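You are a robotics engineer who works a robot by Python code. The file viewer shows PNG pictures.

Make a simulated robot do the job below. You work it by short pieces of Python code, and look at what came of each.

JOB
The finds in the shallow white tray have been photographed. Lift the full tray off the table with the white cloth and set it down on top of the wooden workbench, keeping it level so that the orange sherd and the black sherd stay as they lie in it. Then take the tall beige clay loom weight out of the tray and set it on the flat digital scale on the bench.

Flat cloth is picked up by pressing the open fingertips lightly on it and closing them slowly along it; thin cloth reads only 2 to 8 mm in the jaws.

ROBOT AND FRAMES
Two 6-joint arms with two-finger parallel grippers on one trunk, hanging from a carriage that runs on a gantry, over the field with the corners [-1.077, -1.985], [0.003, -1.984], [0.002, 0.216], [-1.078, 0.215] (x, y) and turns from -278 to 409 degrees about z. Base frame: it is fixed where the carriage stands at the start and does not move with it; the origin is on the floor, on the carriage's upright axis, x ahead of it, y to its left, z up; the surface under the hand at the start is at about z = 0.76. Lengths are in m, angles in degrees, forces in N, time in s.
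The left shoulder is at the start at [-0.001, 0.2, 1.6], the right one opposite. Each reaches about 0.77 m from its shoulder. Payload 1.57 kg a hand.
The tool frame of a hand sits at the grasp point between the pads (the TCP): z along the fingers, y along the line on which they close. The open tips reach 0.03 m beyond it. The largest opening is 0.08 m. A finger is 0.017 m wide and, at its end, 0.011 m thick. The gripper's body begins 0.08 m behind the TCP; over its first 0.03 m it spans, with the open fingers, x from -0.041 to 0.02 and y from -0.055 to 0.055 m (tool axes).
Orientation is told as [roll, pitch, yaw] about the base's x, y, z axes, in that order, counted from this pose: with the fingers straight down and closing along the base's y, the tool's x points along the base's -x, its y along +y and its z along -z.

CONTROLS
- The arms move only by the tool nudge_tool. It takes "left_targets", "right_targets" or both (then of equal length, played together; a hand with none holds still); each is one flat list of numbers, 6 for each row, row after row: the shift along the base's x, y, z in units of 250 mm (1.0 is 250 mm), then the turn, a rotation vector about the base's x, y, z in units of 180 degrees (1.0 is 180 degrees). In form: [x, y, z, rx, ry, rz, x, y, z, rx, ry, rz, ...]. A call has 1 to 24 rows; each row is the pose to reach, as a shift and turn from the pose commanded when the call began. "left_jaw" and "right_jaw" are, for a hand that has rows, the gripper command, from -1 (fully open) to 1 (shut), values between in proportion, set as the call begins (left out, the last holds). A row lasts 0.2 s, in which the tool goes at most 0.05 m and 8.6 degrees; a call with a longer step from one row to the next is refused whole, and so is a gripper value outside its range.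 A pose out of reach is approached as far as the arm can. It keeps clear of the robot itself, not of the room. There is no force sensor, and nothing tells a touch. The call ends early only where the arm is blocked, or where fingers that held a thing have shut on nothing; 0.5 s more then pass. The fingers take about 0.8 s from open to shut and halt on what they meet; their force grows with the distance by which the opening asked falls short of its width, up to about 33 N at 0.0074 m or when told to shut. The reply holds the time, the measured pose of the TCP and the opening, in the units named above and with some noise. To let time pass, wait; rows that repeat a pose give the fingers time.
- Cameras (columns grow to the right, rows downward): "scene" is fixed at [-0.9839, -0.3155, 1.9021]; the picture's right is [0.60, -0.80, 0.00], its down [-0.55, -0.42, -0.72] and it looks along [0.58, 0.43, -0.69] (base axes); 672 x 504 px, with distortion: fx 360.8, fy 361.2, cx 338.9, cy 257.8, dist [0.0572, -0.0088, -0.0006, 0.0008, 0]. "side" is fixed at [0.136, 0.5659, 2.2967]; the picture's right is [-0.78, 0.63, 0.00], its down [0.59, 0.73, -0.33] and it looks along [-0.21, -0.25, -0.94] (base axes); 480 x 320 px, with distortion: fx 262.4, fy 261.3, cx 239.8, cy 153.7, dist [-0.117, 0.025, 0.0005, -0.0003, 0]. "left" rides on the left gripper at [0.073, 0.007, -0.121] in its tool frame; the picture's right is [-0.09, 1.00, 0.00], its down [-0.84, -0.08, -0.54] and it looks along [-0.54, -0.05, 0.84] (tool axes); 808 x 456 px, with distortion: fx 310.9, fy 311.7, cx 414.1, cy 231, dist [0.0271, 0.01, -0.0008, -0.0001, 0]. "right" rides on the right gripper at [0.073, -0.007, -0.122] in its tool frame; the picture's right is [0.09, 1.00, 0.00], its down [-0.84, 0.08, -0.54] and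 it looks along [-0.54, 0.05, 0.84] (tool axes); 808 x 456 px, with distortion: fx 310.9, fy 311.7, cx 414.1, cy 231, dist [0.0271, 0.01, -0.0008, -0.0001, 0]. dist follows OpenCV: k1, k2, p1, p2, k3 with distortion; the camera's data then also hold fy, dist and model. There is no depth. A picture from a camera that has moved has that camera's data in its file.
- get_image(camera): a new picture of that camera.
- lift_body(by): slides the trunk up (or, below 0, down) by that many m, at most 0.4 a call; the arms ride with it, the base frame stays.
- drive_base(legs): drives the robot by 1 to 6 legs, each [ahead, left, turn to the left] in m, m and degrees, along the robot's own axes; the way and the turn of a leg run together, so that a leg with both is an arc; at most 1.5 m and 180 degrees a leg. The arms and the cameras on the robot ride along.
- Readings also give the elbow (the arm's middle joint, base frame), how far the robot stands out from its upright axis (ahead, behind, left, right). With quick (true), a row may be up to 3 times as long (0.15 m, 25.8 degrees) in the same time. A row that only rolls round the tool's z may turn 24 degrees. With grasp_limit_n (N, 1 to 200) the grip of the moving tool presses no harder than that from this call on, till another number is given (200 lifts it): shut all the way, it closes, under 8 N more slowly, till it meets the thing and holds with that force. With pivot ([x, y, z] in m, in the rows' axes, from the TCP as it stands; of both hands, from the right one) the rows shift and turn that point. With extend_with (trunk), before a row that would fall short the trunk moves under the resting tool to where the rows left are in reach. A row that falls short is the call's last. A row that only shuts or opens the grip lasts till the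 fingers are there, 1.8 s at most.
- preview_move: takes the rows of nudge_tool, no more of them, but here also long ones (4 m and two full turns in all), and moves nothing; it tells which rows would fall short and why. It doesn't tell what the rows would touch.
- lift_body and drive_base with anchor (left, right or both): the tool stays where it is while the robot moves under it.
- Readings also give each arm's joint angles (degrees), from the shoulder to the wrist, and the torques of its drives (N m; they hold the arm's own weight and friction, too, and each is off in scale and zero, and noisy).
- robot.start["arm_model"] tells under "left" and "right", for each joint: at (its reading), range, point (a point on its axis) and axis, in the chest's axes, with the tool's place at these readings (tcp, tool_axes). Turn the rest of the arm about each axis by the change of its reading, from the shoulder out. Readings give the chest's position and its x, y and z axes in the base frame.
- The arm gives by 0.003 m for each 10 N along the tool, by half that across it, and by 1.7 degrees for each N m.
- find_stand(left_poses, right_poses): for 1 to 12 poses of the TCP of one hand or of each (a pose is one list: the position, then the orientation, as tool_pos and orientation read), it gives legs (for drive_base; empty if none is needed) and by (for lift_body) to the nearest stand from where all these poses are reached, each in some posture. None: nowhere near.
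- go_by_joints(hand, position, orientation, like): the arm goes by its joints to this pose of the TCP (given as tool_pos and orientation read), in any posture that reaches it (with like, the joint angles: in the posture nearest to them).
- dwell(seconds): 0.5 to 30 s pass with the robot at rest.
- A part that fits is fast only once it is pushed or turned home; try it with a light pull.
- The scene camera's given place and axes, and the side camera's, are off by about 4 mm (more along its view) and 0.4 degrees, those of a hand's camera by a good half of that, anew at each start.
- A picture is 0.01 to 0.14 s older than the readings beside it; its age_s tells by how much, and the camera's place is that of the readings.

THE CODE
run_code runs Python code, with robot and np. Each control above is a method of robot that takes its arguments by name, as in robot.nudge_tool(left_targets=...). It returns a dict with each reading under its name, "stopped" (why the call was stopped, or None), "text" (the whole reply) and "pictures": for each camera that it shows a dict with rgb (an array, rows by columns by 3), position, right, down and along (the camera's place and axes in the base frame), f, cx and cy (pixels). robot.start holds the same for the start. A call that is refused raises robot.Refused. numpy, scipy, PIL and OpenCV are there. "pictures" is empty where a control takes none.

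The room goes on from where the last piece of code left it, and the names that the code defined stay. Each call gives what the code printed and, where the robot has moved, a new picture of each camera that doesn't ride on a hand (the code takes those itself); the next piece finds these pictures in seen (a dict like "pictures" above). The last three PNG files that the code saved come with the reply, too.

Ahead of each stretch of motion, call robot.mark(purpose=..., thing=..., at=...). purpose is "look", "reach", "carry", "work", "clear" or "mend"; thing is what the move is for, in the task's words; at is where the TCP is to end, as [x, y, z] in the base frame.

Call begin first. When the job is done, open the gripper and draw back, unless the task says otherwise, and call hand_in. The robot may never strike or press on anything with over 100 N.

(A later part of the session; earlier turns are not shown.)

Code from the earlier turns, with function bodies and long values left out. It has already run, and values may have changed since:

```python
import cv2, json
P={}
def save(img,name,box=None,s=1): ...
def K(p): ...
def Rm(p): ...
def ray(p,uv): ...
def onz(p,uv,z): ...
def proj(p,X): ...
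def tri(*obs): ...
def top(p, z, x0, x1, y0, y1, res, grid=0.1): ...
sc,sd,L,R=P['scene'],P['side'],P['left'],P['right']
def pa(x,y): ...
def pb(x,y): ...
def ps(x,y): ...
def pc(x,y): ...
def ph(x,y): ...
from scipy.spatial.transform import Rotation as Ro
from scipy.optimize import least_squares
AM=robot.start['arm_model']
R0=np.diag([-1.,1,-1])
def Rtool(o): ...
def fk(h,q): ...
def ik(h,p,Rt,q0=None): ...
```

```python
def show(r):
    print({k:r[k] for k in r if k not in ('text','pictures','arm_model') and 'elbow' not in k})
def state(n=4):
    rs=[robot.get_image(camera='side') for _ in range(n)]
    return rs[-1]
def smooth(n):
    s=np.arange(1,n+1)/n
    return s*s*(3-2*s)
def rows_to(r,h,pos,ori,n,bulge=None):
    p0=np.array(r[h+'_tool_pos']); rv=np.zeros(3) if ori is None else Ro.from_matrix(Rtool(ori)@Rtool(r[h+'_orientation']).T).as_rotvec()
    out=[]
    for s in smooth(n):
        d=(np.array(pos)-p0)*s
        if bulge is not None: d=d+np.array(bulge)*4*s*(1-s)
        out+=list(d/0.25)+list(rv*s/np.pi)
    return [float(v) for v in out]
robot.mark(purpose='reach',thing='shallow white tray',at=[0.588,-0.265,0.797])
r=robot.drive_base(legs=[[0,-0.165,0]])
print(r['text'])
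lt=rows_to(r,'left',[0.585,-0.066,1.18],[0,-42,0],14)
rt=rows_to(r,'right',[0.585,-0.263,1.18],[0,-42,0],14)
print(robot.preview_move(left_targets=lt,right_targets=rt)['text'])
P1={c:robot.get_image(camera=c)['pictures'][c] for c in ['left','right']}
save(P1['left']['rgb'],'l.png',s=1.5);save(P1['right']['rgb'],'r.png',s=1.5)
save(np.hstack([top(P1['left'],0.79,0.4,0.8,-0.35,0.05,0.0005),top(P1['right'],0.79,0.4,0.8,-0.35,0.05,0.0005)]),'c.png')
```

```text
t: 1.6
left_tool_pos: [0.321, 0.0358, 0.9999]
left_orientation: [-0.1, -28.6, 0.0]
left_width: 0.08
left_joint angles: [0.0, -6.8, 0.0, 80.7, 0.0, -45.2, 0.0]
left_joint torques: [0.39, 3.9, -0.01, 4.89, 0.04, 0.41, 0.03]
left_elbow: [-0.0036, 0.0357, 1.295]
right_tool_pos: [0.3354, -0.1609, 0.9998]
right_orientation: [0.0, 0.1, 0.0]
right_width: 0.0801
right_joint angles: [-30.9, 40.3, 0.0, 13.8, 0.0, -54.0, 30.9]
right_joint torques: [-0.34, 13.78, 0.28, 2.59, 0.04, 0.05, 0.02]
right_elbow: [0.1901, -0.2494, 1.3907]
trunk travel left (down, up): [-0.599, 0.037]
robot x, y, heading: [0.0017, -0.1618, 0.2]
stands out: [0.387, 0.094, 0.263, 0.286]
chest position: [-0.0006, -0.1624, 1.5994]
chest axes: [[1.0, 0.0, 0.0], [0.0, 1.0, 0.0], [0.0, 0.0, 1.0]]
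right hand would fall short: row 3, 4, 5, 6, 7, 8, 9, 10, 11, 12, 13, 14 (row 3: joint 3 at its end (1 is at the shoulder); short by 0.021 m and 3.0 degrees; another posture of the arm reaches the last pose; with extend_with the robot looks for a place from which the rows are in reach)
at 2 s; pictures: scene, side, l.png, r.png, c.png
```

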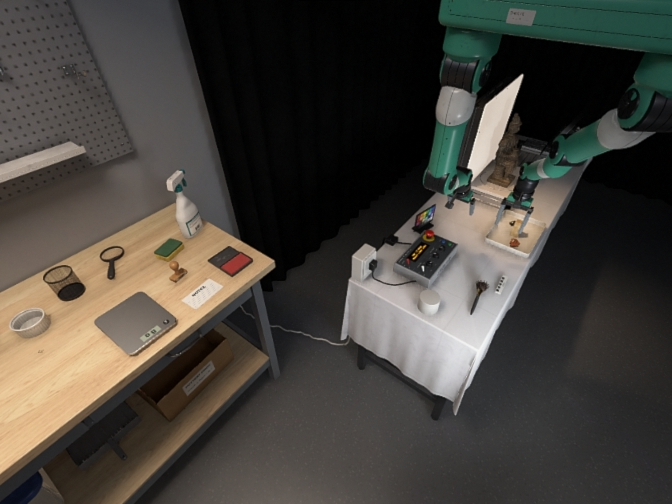

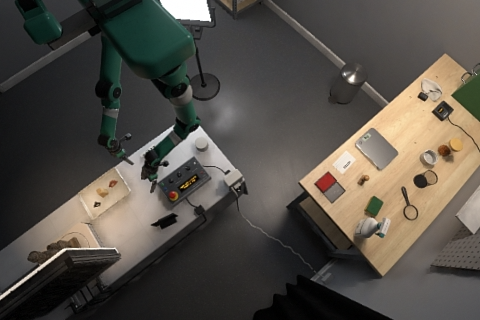

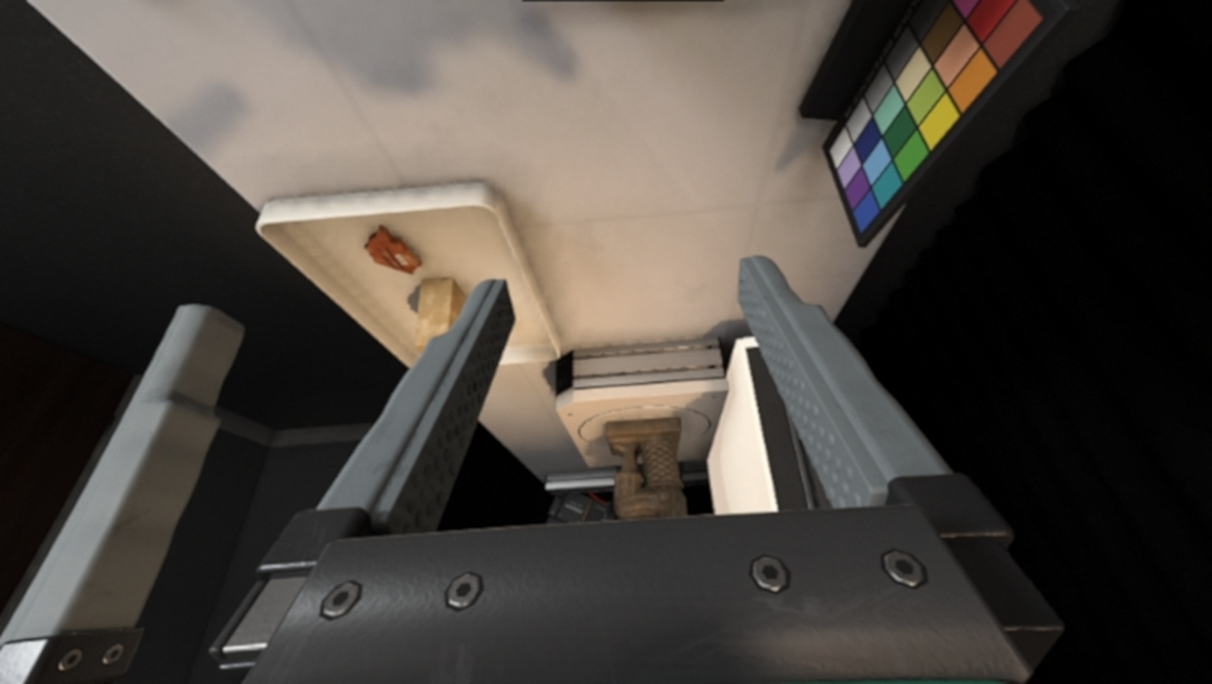

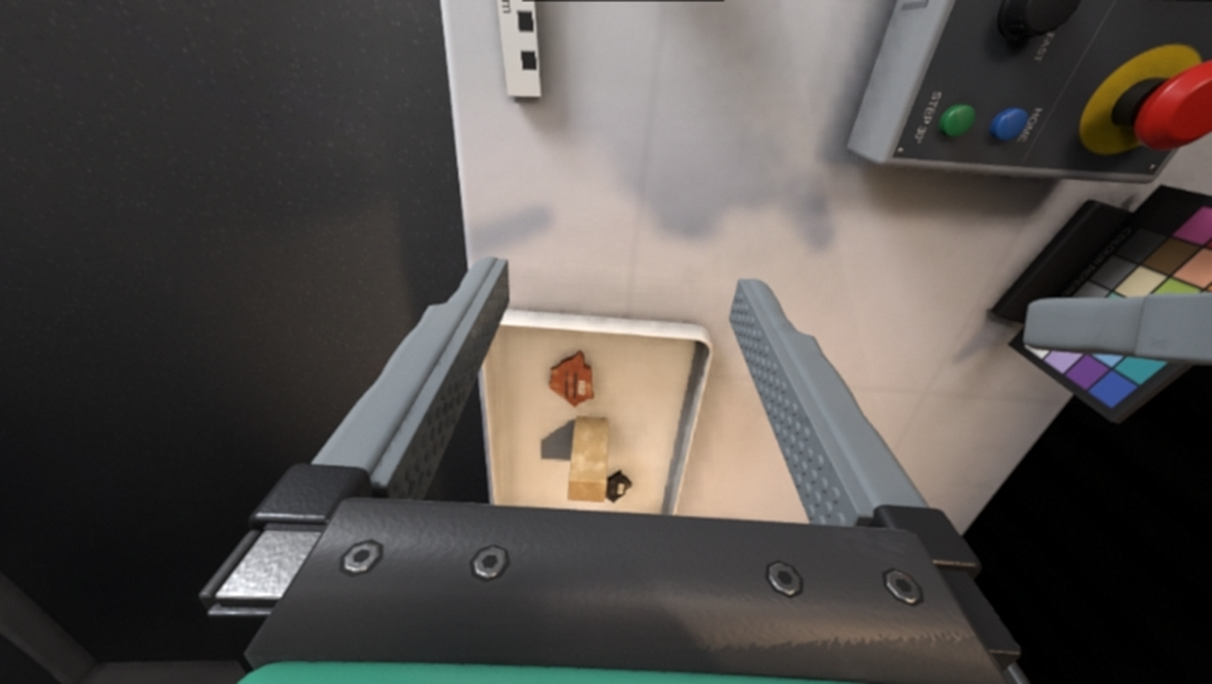

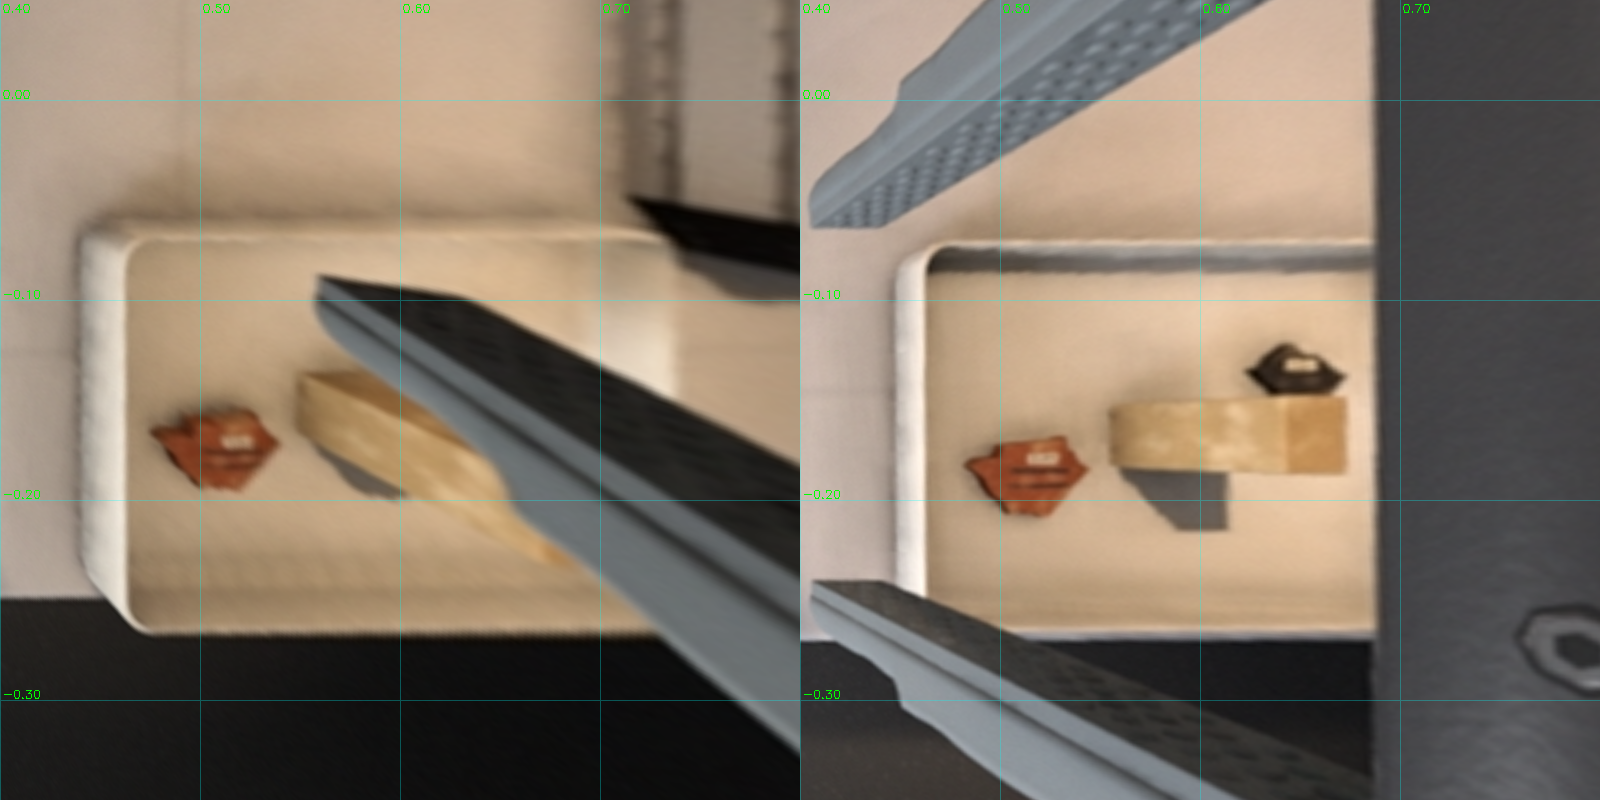

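```python
def chest(r): return np.array(r['chest position']),np.array(r['chest axes']).T
def rows_joint(r,h,pos,ori,n):
    c,A=chest(r); q0=np.array(r[h+'_joint angles'])
    p0,Rr0,_=fk(h,q0)
    pm=np.array(r[h+'_tool_pos'])
    q1,e=ik(h,p0+A.T@(np.array(pos)-pm),A.T@Rtool(ori)); print(h,q1,e)
    out=[]
    for s in smooth(n):
        p,Rr,_=fk(h,q0+(q1-q0)*s)
        out+=list(A@(p-p0)/0.25)+list(A@Ro.from_matrix(Rr@Rr0.T).as_rotvec()/np.pi)
    return [float(v) for v in out]
lt=rows_joint(r,'left',[0.585,-0.069,1.18],[0,-42,0],14)
rt=rows_joint(r,'right',[0.585,-0.265,1.18],[0,-42,0],14)
print(np.array(rt).reshape(-1,6)*[.25,.25,.25,180,180,180])
print(np.array(lt).reshape(-1,6)*[.25,.25,.25,180,180,180])
print(robot.preview_move(left_targets=lt,right_targets=rt)['text'])
```

```text
left [-13.5  38.    0.   51.8 -11.9 -49.3  18. ] 0.0
right [-12.6  37.7   0.   52.5 -11.1 -49.4  16.7] 0.0
[[  0.0044  -0.0001   0.0014   0.1892  -0.5776   0.0346]
 [  0.0166  -0.0007   0.0057   0.6901  -2.205    0.1257]
 [  0.0352  -0.0023   0.0128   1.3757  -4.7317   0.2497]
 [  0.0588  -0.0054   0.023    2.1038  -8.0074   0.3802]
 [  0.0856  -0.0107   0.0362   2.7386 -11.8722   0.4924]
 [  0.1139  -0.0186   0.0524   3.1686 -16.1525   0.5669]
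 [  0.1422  -0.0289   0.0711   3.3205 -20.6601   0.591 ]
 [  0.1689  -0.0414   0.0915   3.1676 -25.196    0.5607]
 [  0.1928  -0.0553   0.1126   2.7338 -29.5568   0.4808]
 [  0.2129  -0.0695   0.1332   2.0909 -33.5411   0.3642]
 [  0.2289  -0.0828   0.1517   1.3505 -36.9541   0.231 ]
 [  0.2404  -0.0939   0.1668   0.6511 -39.6106   0.1054]
 [  0.2474  -0.1015   0.1768   0.1389 -41.333    0.0136]
 [  0.2499  -0.1042   0.1804  -0.0549 -41.9466  -0.0211]]
[[  0.0045  -0.0006   0.0012   0.0401  -0.1724  -0.0145]
 [  0.0169  -0.0026   0.0048   0.147   -0.6587  -0.0526]
 [  0.0359  -0.006    0.0109   0.2947  -1.4161  -0.1039]
 [  0.06    -0.0112   0.02     0.4541  -2.4029  -0.1571]
 [  0.0875  -0.0183   0.0322   0.5965  -3.576   -0.2015]
 [  0.1168  -0.0274   0.0476   0.6971  -4.8882  -0.2287]
 [  0.1463  -0.0382   0.0659   0.7384  -6.2874  -0.2338]
 [  0.1744  -0.0503   0.0864   0.7122  -7.7159  -0.2153]
 [  0.2     -0.0631   0.108    0.6215  -9.1113  -0.1757]
 [  0.222   -0.0756   0.1294   0.4807 -10.4073  -0.1211]
 [  0.2397  -0.0869   0.1489   0.3144 -11.535   -0.0604]
 [  0.2528  -0.0961   0.165    0.1546 -12.425   -0.0041]
 [  0.2609  -0.1022   0.1757   0.0363 -13.0081   0.0368]
 [  0.2637  -0.1045   0.1796  -0.0088 -13.2171   0.0521]]
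every row is in reach
at 2 s; pictures: scene, side
```

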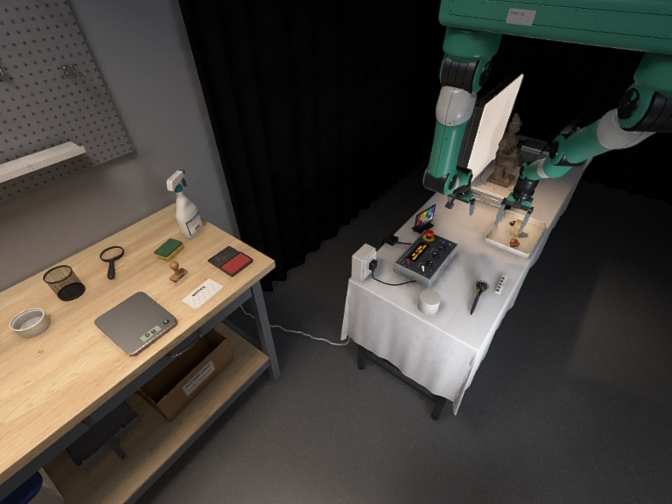

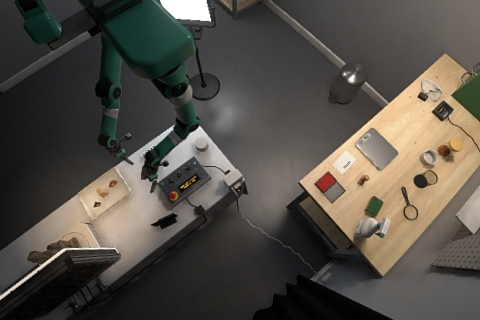

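```python
s2=seen['side']
b=onz(s2,(205,86),0.03);print(b)
for z in (0.5,1.0,1.2,1.4): print(z,proj(s2,[b[0],b[1],z]), onz(s2,(213,27),z))
print('bin',onz(s2,(343,92),0.0))
save(s2['rgb'],'a.png',(0,0,280,200),5)
```

```text
[-0.543  -0.8347  0.03  ]
0.5 [[198.3677  55.1301]] [-0.8325 -1.0149  0.5   ]
1.0 [[188.1635   7.1119]] [-0.563 -0.575  1.   ]
1.2 [[182.6941 -18.8976]] [-0.4551 -0.399   1.2   ]
1.4 [[176.0663 -50.6063]] [-0.3473 -0.223   1.4   ]
bin [-1.6248  0.0922  0.    ]
at 2 s; pictures: a.png
```

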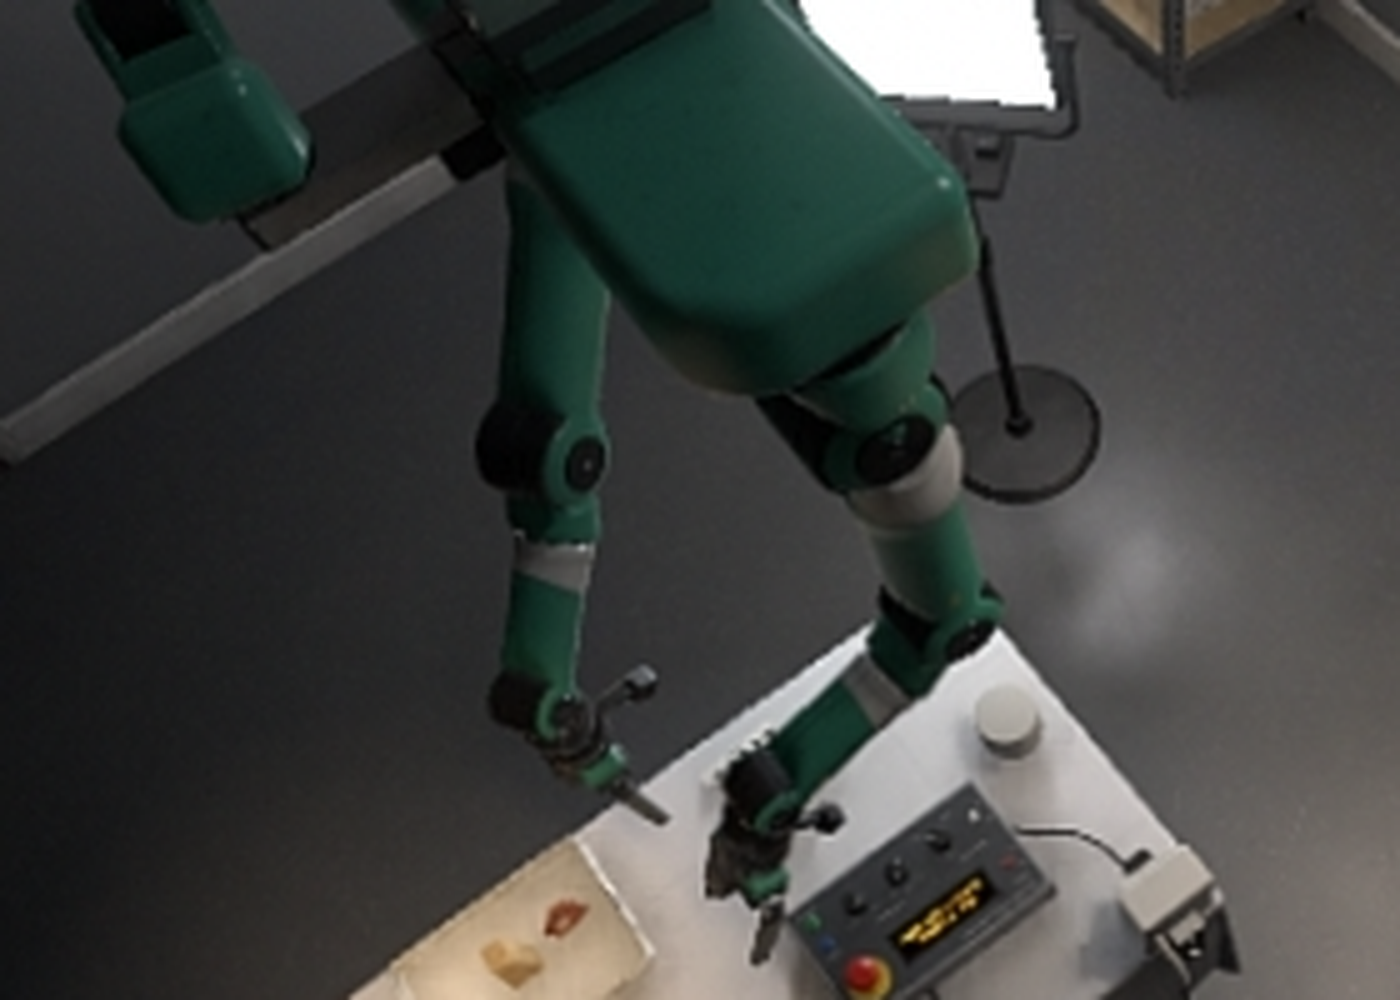

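```python
robot.mark(purpose='reach',thing='shallow white tray',at=[0.585,-0.265,0.797])
r=robot.nudge_tool(left_targets=lt,right_targets=rt,left_jaw=0.0,right_jaw=0.0)
print(r['text'])
ok=r['stopped'] is None and np.linalg.norm(np.array(r['left_tool_pos'])-[0.585,-0.069,1.18])<0.01 and np.linalg.norm(np.array(r['right_tool_pos'])-[0.585,-0.265,1.18])<0.01
if ok:
    r=robot.lift_body(by=0.83-(r['left_tool_pos'][2]+r['right_tool_pos'][2])/2)
    print(r['text'])
P2={c:robot.get_image(camera=c)['pictures'][c] for c in ['left','right']}
save(P2['left']['rgb'],'l.png',s=1.5);save(P2['right']['rgb'],'r.png',s=1.5)
save(np.hstack([top(P2['left'],0.788,0.4,0.8,-0.35,0.05,0.0005),top(P2['right'],0.788,0.4,0.8,-0.35,0.05,0.0005)]),'c.png')
```

```text
t: 5.5
left_tool_pos: [0.5847, -0.0697, 1.1805]
left_orientation: [-0.2, -42.1, 0.0]
left_width: 0.04
left_joint angles: [-13.5, 37.8, 0.0, 52.1, -11.7, -49.3, 17.8]
left_joint torques: [0.37, 12.21, -0.04, 5.62, -0.09, 0.53, 0.01]
left_elbow: [0.2078, -0.0159, 1.381]
right_tool_pos: [0.5851, -0.2655, 1.1796]
right_orientation: [0.0, -42.0, 0.2]
right_width: 0.0402
right_joint angles: [-12.7, 37.3, 0.0, 53.1, -11.0, -49.6, 16.5]
right_joint torques: [-0.35, 15.1, -0.01, 4.98, -0.15, 0.77, -0.06]
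right_elbow: [0.2061, -0.3163, 1.3785]
left joints allow a turn about the tool's z of: [190.0, -150.0]
right joints allow a turn about the tool's z of: [150.0, -190.0]
trunk travel left (down, up): [-0.599, 0.037]
robot x, y, heading: [-0.0014, -0.1645, 0.1]
stands out: [0.612, 0.094, 0.276, 0.275]
chest position: [-0.0008, -0.1645, 1.5999]
chest axes: [[1.0, 0.0, 0.0], [0.0, 1.0, 0.0], [0.0, 0.0, 1.0]]
t: 10.5
left_tool_pos: [0.5852, -0.0699, 0.8298]
left_orientation: [-0.2, -42.1, 0.0]
left_width: 0.04
left_joint angles: [-13.5, 37.8, 0.0, 52.1, -11.7, -49.3, 17.8]
left_joint torques: [0.3, 12.63, 0.0, 5.29, -0.13, 0.59, 0.08]
left_elbow: [0.2069, -0.0141, 1.031]
right_tool_pos: [0.5854, -0.2656, 0.8318]
right_orientation: [0.0, -42.2, 0.2]
right_width: 0.0402
right_joint angles: [-12.7, 37.4, 0.0, 53.0, -11.0, -49.5, 16.5]
right_joint torques: [-0.07, 14.5, 0.11, 4.73, -0.14, 0.89, -0.02]
right_elbow: [0.2073, -0.3185, 1.0307]
trunk travel left (down, up): [-0.249, 0.387]
robot x, y, heading: [-0.0014, -0.1645, 0.1]
stands out: [0.613, 0.094, 0.276, 0.275]
chest position: [-0.0002, -0.1644, 1.2507]
chest axes: [[1.0, 0.0, 0.0], [0.0, 1.0, 0.0], [0.0, 0.0, 1.0]]
at 11 s; pictures: scene, side, l.png, r.png, c.png
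```

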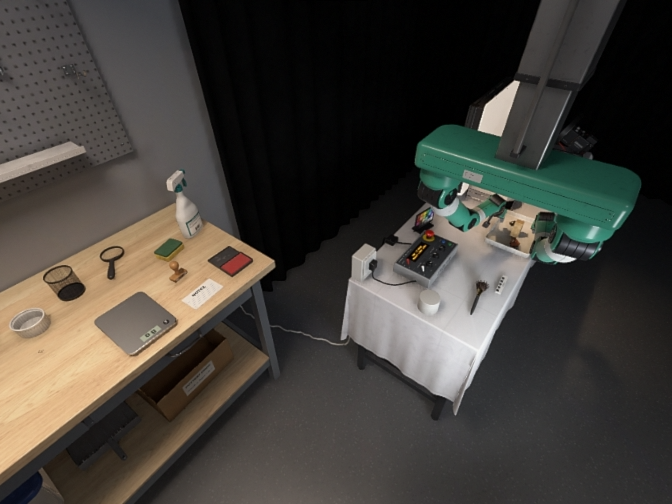

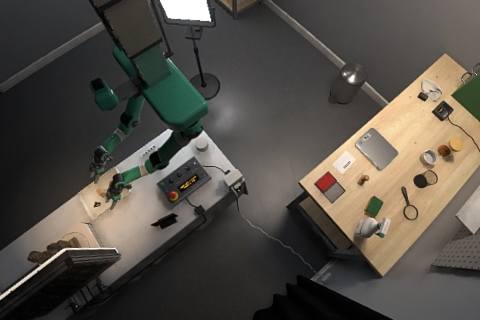

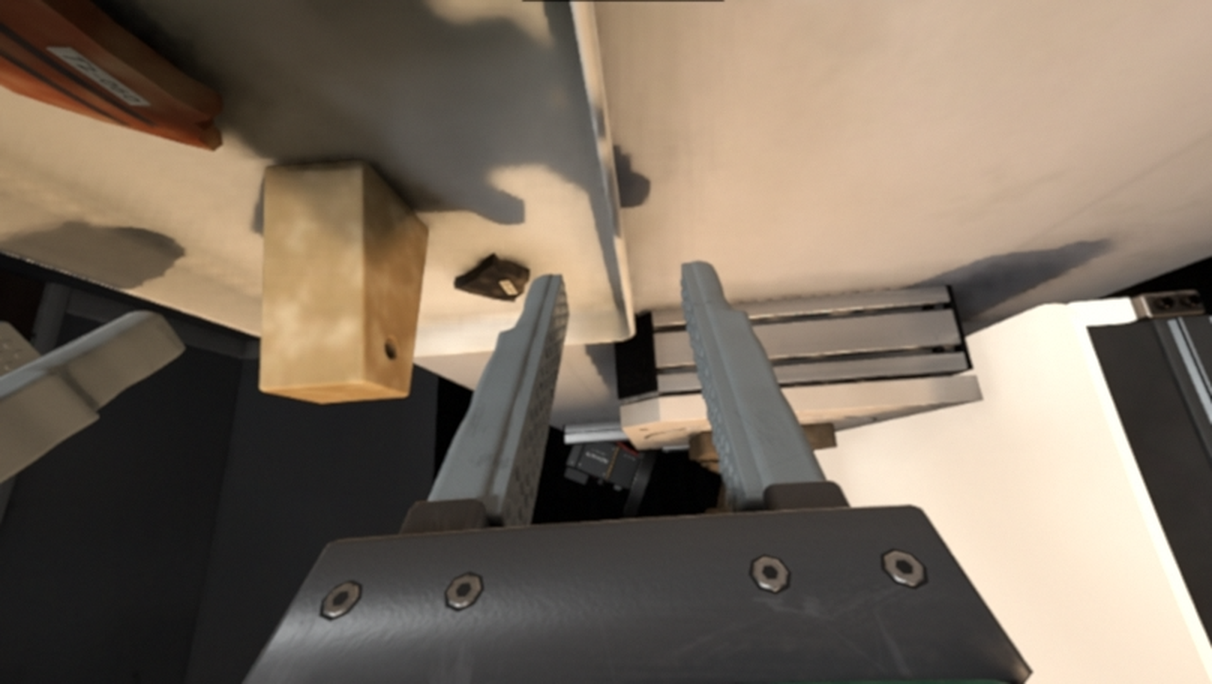

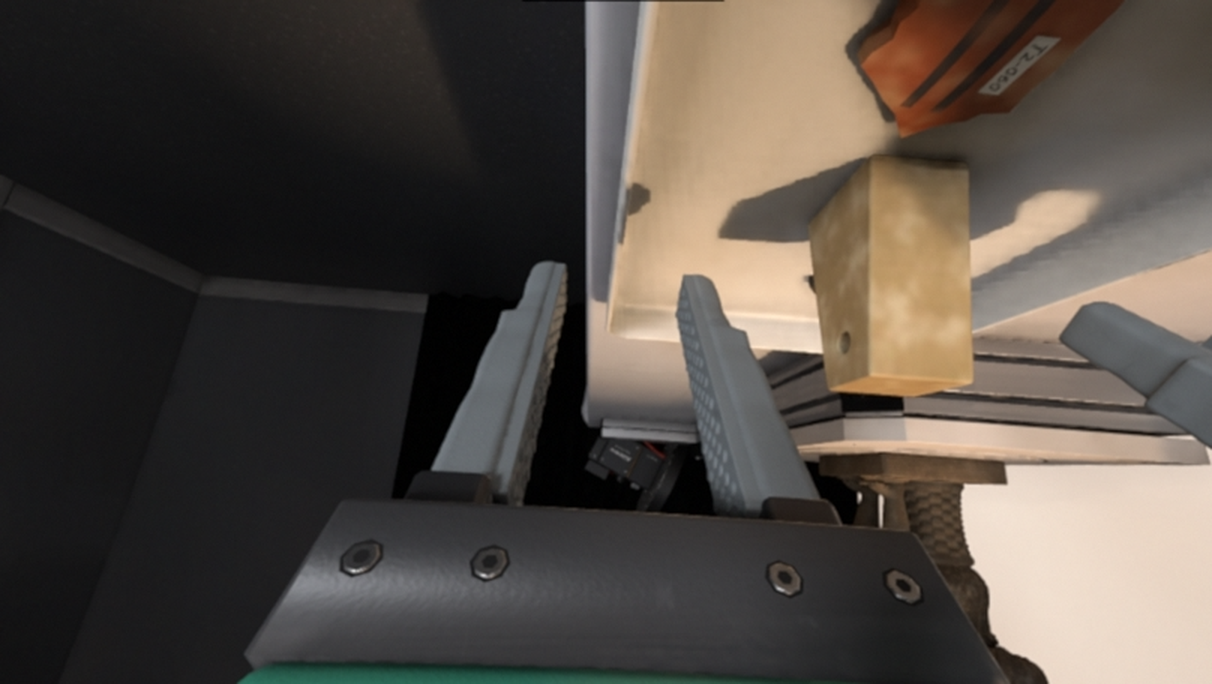

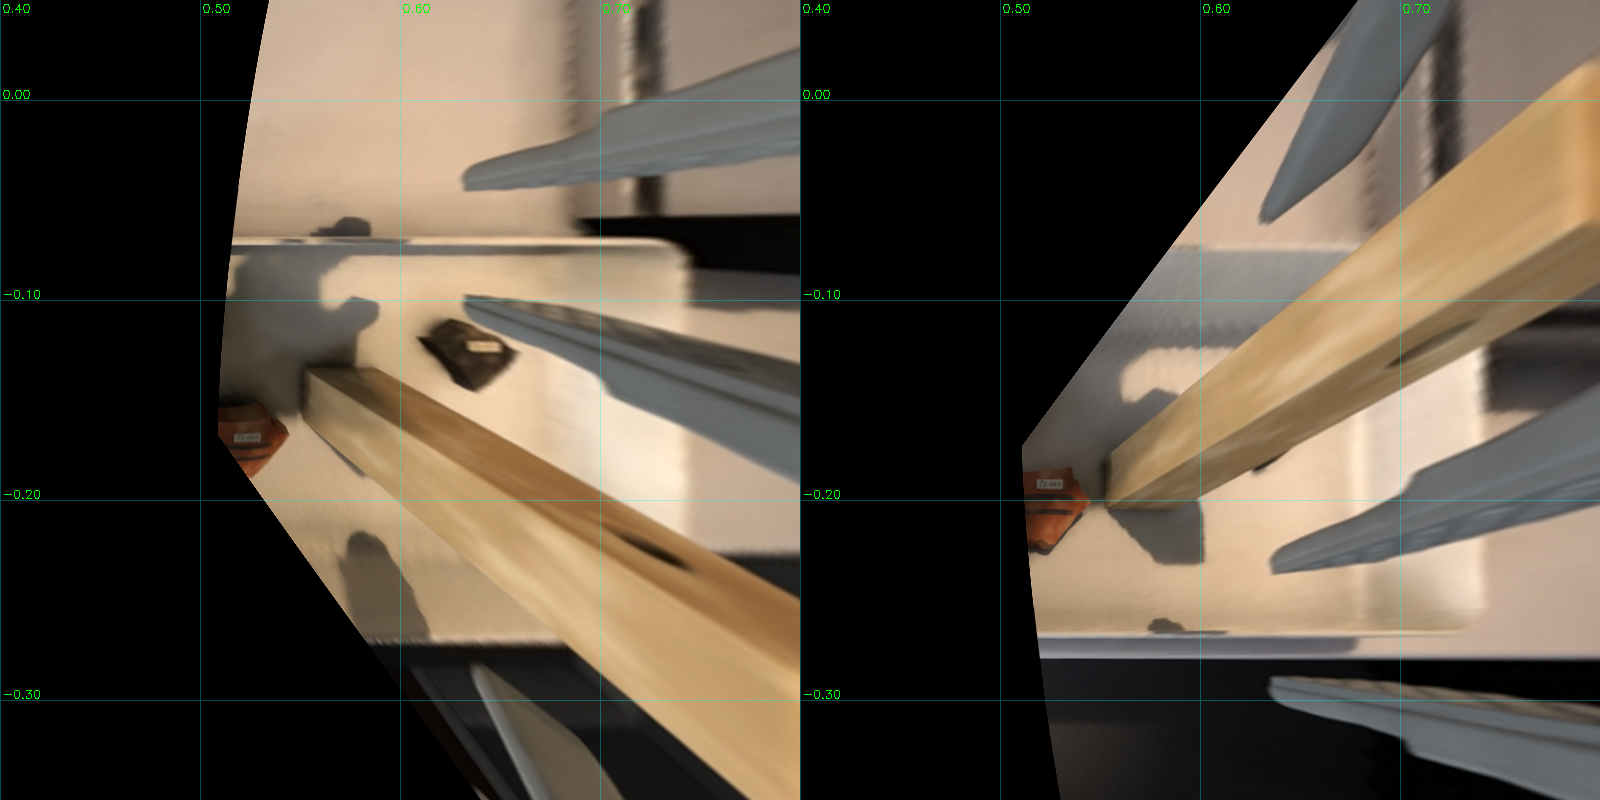

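```python
def avgpic(c,n=6):
    rs=[robot.get_image(camera=c) for _ in range(n)]
    ps_=[x['pictures'][c] for x in rs]; p=dict(ps_[0])
    for k in ['position','right','down','along']: p[k]=np.mean([q[k] for q in ps_],0)
    p['rgb']=np.mean([q['rgb'] for q in ps_],0).round().astype(np.uint8)
    return p,rs
L2,rs=avgpic('left');R2,rs2=avgpic('right')
print(rs[0].keys())
print(L2['position'],R2['position'])
for n,a,b in [('base near +y',(364,162),(968,167)),('base near -y',(265,167),(871,155)),('top near +y',(362,381),(973,382)),('top near -y',(259,389),(868,376)),('top far +y',(408,397),(919,397)),('top far -y',(320,404),(829,391)),('orange tip',(217,149),(902,137))]:
    print(n,tri((L2,ph(*a)),(R2,ph(*b))))
for z in (0.786,0.788,0.79,0.792):
    print(z,'Lrim from L',onz(L2,ph(612,150),z)[:2],onz(L2,ph(598,150),z)[:2],'from R',onz(R2,ph(1150,273),z)[:2],'Rrim from R',onz(R2,ph(624,150),z)[:2],'from L',onz(L2,ph(130,295),z)[:2])
save(L2['rgb'],'l.png',(340,0,500,260),5);save(R2['rgb'],'r.png',(330,0,490,260),5)
```

```text
dict_keys(['stopped', 'text', 'taken', 'pictures'])
[ 0.4486 -0.0632  0.8726] [ 0.4503 -0.2719  0.8725]
base near +y (array([ 0.5802, -0.1531,  0.7659]), [1.0, 1.0])
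base near -y (array([ 0.5795, -0.1863,  0.7652]), [0.7, 0.6])
top near +y (array([ 0.589 , -0.1536,  0.8382]), [1.2, 1.2])
top near -y (array([ 0.5893, -0.1867,  0.8385]), [0.5, 0.6])
top far +y (array([ 0.615 , -0.1524,  0.8391]), [1.4, 1.4])
top far -y (array([ 0.6155, -0.1857,  0.8392]), [1.2, 1.2])
orange tip (array([ 0.5639, -0.1868,  0.7708]), [1.2, 1.2])
0.786 Lrim from L [ 0.5592 -0.0684] [ 0.5586 -0.0723] from R [ 0.6061 -0.0668] Rrim from R [ 0.562  -0.2687] from L [ 0.624  -0.2769]
0.788 Lrim from L [ 0.5566 -0.0683] [ 0.5561 -0.0721] from R [ 0.6025 -0.0716] Rrim from R [ 0.5594 -0.2688] from L [ 0.6199 -0.2719]
0.79 Lrim from L [ 0.554  -0.0682] [ 0.5535 -0.0719] from R [ 0.5989 -0.0763] Rrim from R [ 0.5569 -0.2689] from L [ 0.6159 -0.267 ]
0.792 Lrim from L [ 0.5515 -0.0681] [ 0.551  -0.0716] from R [ 0.5953 -0.0811] Rrim from R [ 0.5543 -0.269 ] from L [ 0.6118 -0.2621]
at 11 s; pictures: l.png, r.png
```

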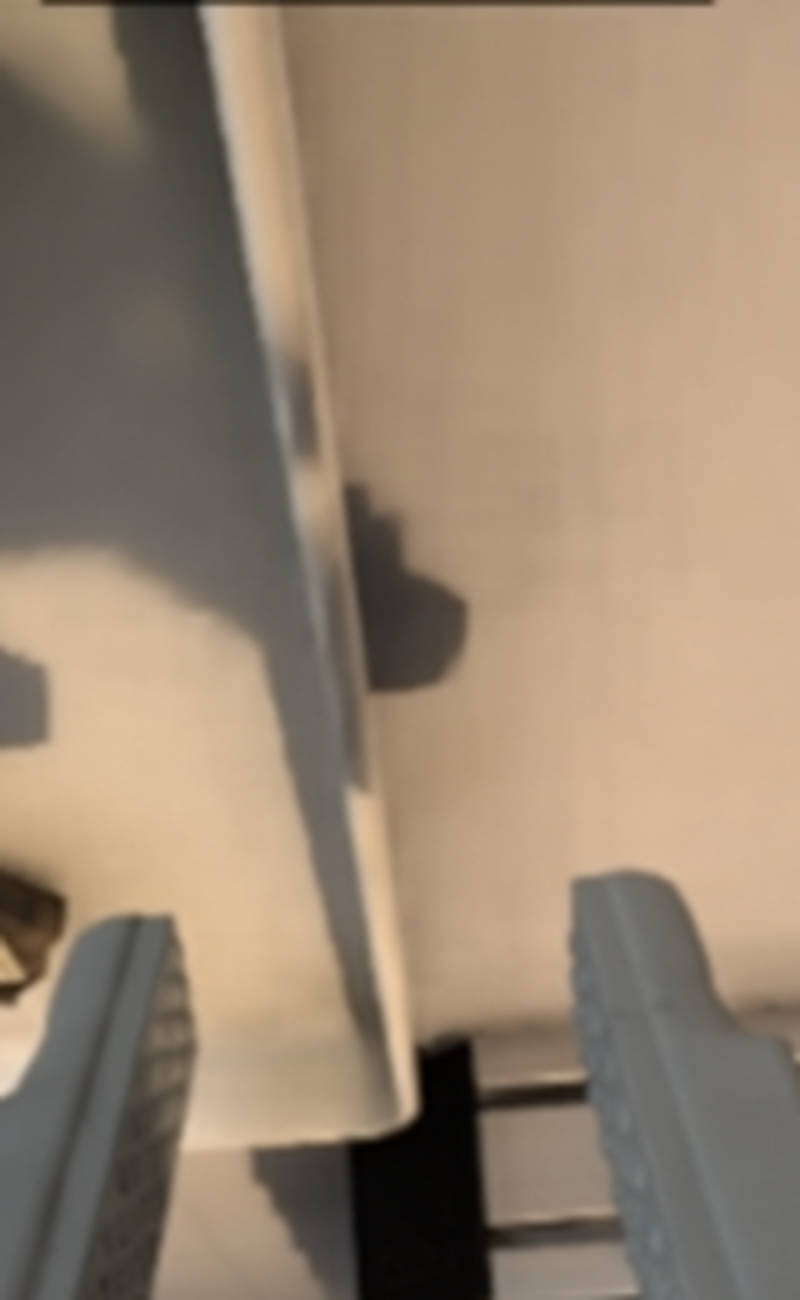

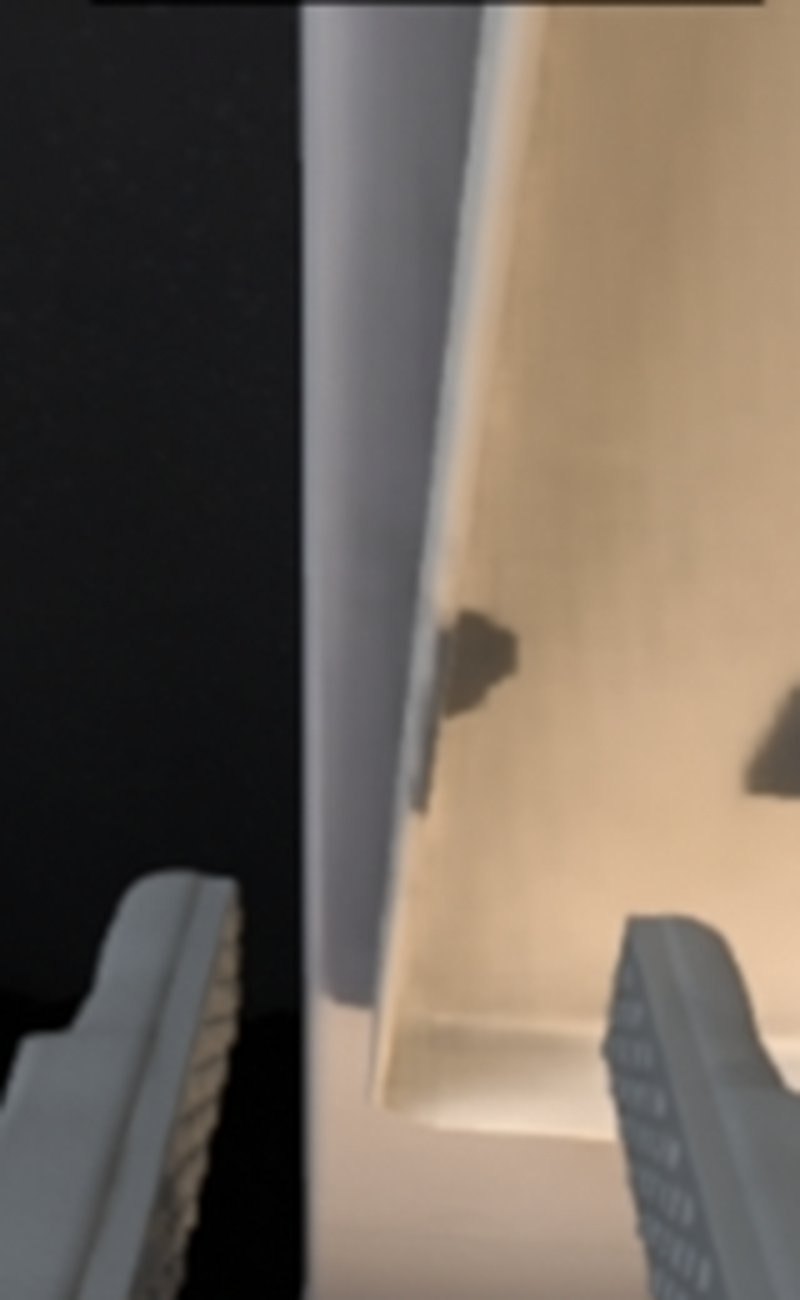

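```python
def lin(d,n,rv=(0,0,0)):
    out=[]
    for s in smooth(n): out+=list(np.array(d)*s/0.25)+list(np.array(rv)*s/180)
    return [float(v) for v in out]
robot.mark(purpose='reach',thing='shallow white tray',at=[0.587,-0.2665,0.7965])
t_=lin([0.002,-0.001,-0.034],5)
r=robot.nudge_tool(left_targets=t_,right_targets=t_)
print(r['text'])
if r['stopped'] is None and abs(r['left_tool_pos'][2]-0.7965)<0.004 and abs(r['right_tool_pos'][2]-0.7965)<0.004:
    r=robot.nudge_tool(left_targets=[0]*6,right_targets=[0]*6,left_jaw=1,right_jaw=1)
    print(r['text'])
L3,_=avgpic('left',3);R3,_=avgpic('right',3)
save(L3['rgb'],'l.png',s=1.5);save(R3['rgb'],'r.png',s=1.5)
```

```text
t: 12.3
left_tool_pos: [0.5875, -0.069, 0.7961]
left_orientation: [-0.2, -42.1, 0.1]
left_width: 0.04
left_joint angles: [-13.5, 41.8, 0.0, 35.6, -14.9, -37.2, 22.1]
left_joint torques: [0.28, 13.46, -0.08, 5.11, -0.15, 0.57, 0.08]
left_elbow: [0.2201, -0.0184, 1.0492]
right_tool_pos: [0.5875, -0.2661, 0.7957]
right_orientation: [0.0, -42.2, 0.2]
right_width: 0.0402
right_joint angles: [-12.5, 41.2, 0.0, 36.9, -13.7, -37.3, 20.1]
right_joint torques: [-0.24, 15.89, 0.03, 4.65, -0.11, 0.75, -0.05]
right_elbow: [0.2179, -0.3154, 1.0428]
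left joints allow a turn about the tool's z of: [190.0, -150.0]
right joints allow a turn about the tool's z of: [150.0, -190.0]
trunk travel left (down, up): [-0.249, 0.387]
robot x, y, heading: [-0.0014, -0.1645, 0.1]
stands out: [0.615, 0.094, 0.276, 0.275]
chest position: [-0.0002, -0.1644, 1.2506]
chest axes: [[1.0, 0.0, 0.0], [0.0, 1.0, 0.0], [0.0, 0.0, 1.0]]
t: 13.0
left_tool_pos: [0.5876, -0.0689, 0.7962]
left_orientation: [-0.2, -42.1, 0.1]
left_width: 0.0026
left_joint angles: [-13.5, 41.8, 0.0, 35.7, -14.9, -37.2, 22.1]
left_joint torques: [-0.19, 13.33, 0.01, 5.02, -0.01, 0.58, 0.07]
left_elbow: [0.2201, -0.0184, 1.0492]
right_tool_pos: [0.5873, -0.2672, 0.7959]
right_orientation: [-0.1, -42.2, 0.1]
right_width: 0.0025
right_joint angles: [-12.5, 41.2, 0.0, 36.9, -13.7, -37.4, 20.2]
right_joint torques: [-1.37, 16.22, 0.35, 4.54, 0.11, 0.85, 0.01]
right_elbow: [0.2179, -0.3154, 1.0428]
left joints allow a turn about the tool's z of: [190.0, -150.0]
right joints allow a turn about the tool's z of: [150.0, -190.0]
trunk travel left (down, up): [-0.249, 0.387]
robot x, y, heading: [-0.0014, -0.1645, 0.1]
stands out: [0.615, 0.094, 0.276, 0.275]
chest position: [-0.0001, -0.1644, 1.2506]
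chest axes: [[1.0, -0.0001, 0.0], [0.0001, 1.0, -0.0001], [0.0, 0.0001, 1.0]]
at 13 s; pictures: scene, side, l.png, r.png
```

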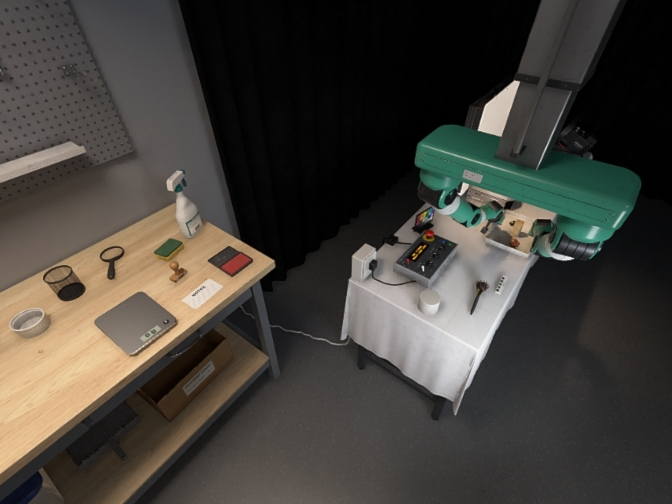

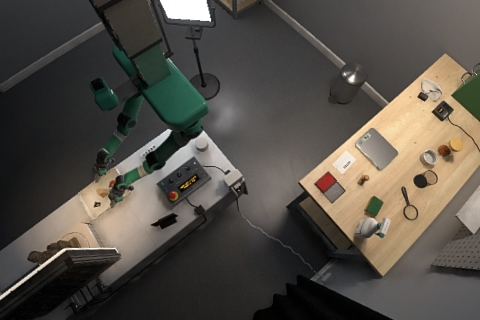

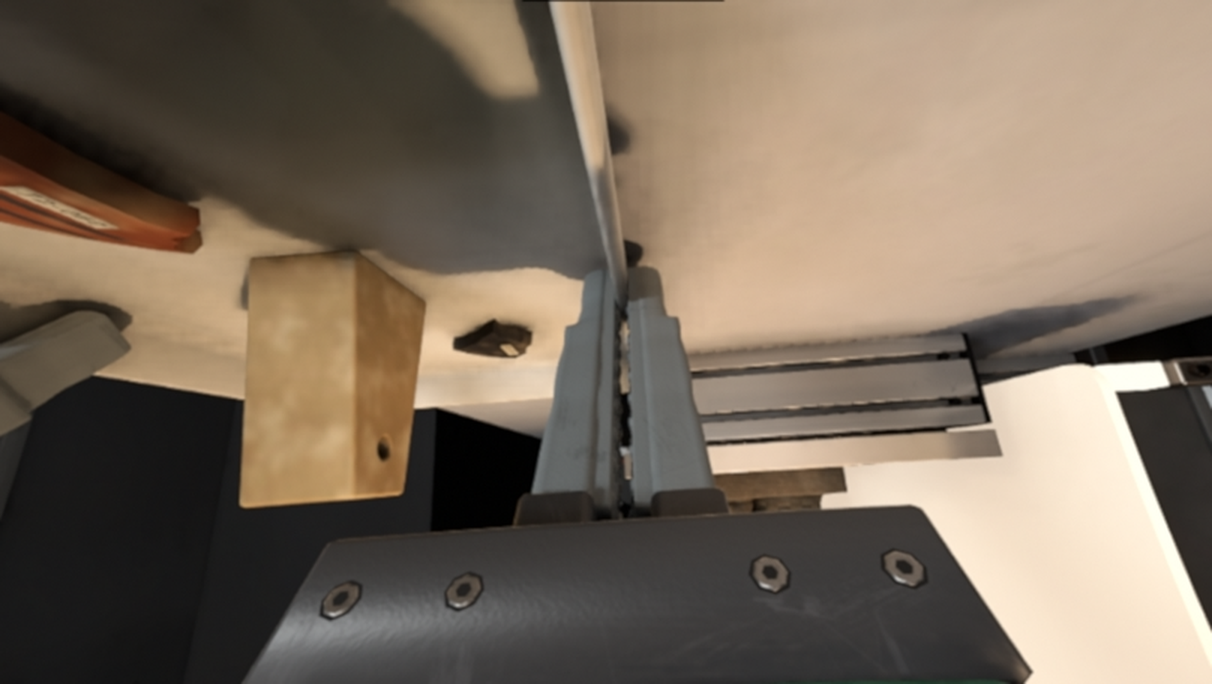

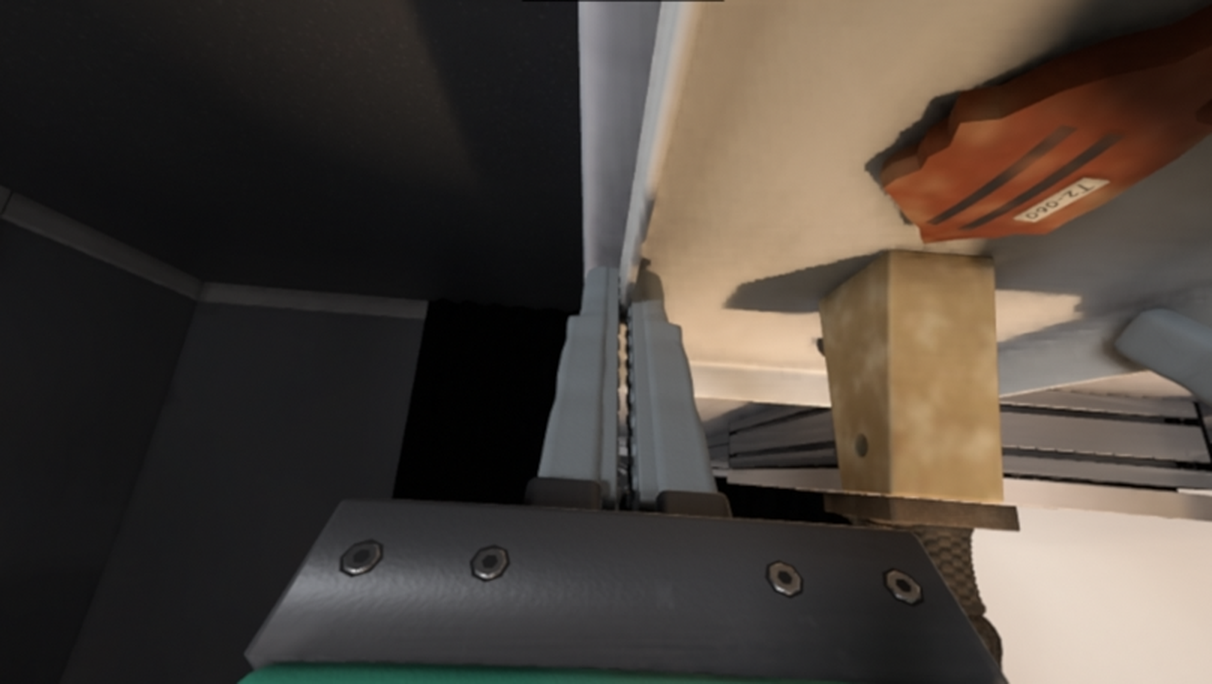

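```python
robot.mark(purpose='carry',thing='shallow white tray',at=[-0.975,0.67,0.94])
t_=[]
for s in smooth(7): t_+=[-0.015*s*s/0.25,0,0.035*s/0.25,0,0,0]
t_=[float(v) for v in t_]
r=robot.nudge_tool(left_targets=t_,right_targets=t_)
print(r['text'])
L4,_=avgpic('left',3);R4,_=avgpic('right',3)
save(L4['rgb'],'l.png',s=1.5);save(R4['rgb'],'r.png',s=1.5)
```

```text
t: 14.9
left_tool_pos: [0.5716, -0.0697, 0.8285]
left_orientation: [-0.2, -41.8, 0.0]
left_width: 0.0026
left_joint angles: [-13.9, 34.3, 0.0, 58.7, -11.5, -52.6, 17.5]
left_joint torques: [-0.87, 13.32, 0.0, 7.16, 0.09, 0.88, 0.08]
left_elbow: [0.1907, -0.0085, 1.0151]
right_tool_pos: [0.5722, -0.2666, 0.8327]
right_orientation: [-0.2, -42.0, 0.1]
right_width: 0.0025
right_joint angles: [-13.1, 33.9, 0.0, 59.5, -11.2, -52.7, 16.6]
right_joint torques: [-1.72, 16.13, 0.44, 6.72, 0.42, 1.25, -0.08]
right_elbow: [0.1926, -0.3202, 1.0198]
left joints allow a turn about the tool's z of: [190.0, -150.0]
right joints allow a turn about the tool's z of: [150.0, -190.0]
trunk travel left (down, up): [-0.249, 0.387]
robot x, y, heading: [-0.0014, -0.1645, 0.1]
stands out: [0.599, 0.094, 0.276, 0.275]
chest position: [-0.0005, -0.1644, 1.2506]
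chest axes: [[1.0, 0.0, -0.0003], [0.0, 1.0, 0.0], [0.0003, 0.0, 1.0]]
at 15 s; pictures: scene, side, l.png, r.png
```

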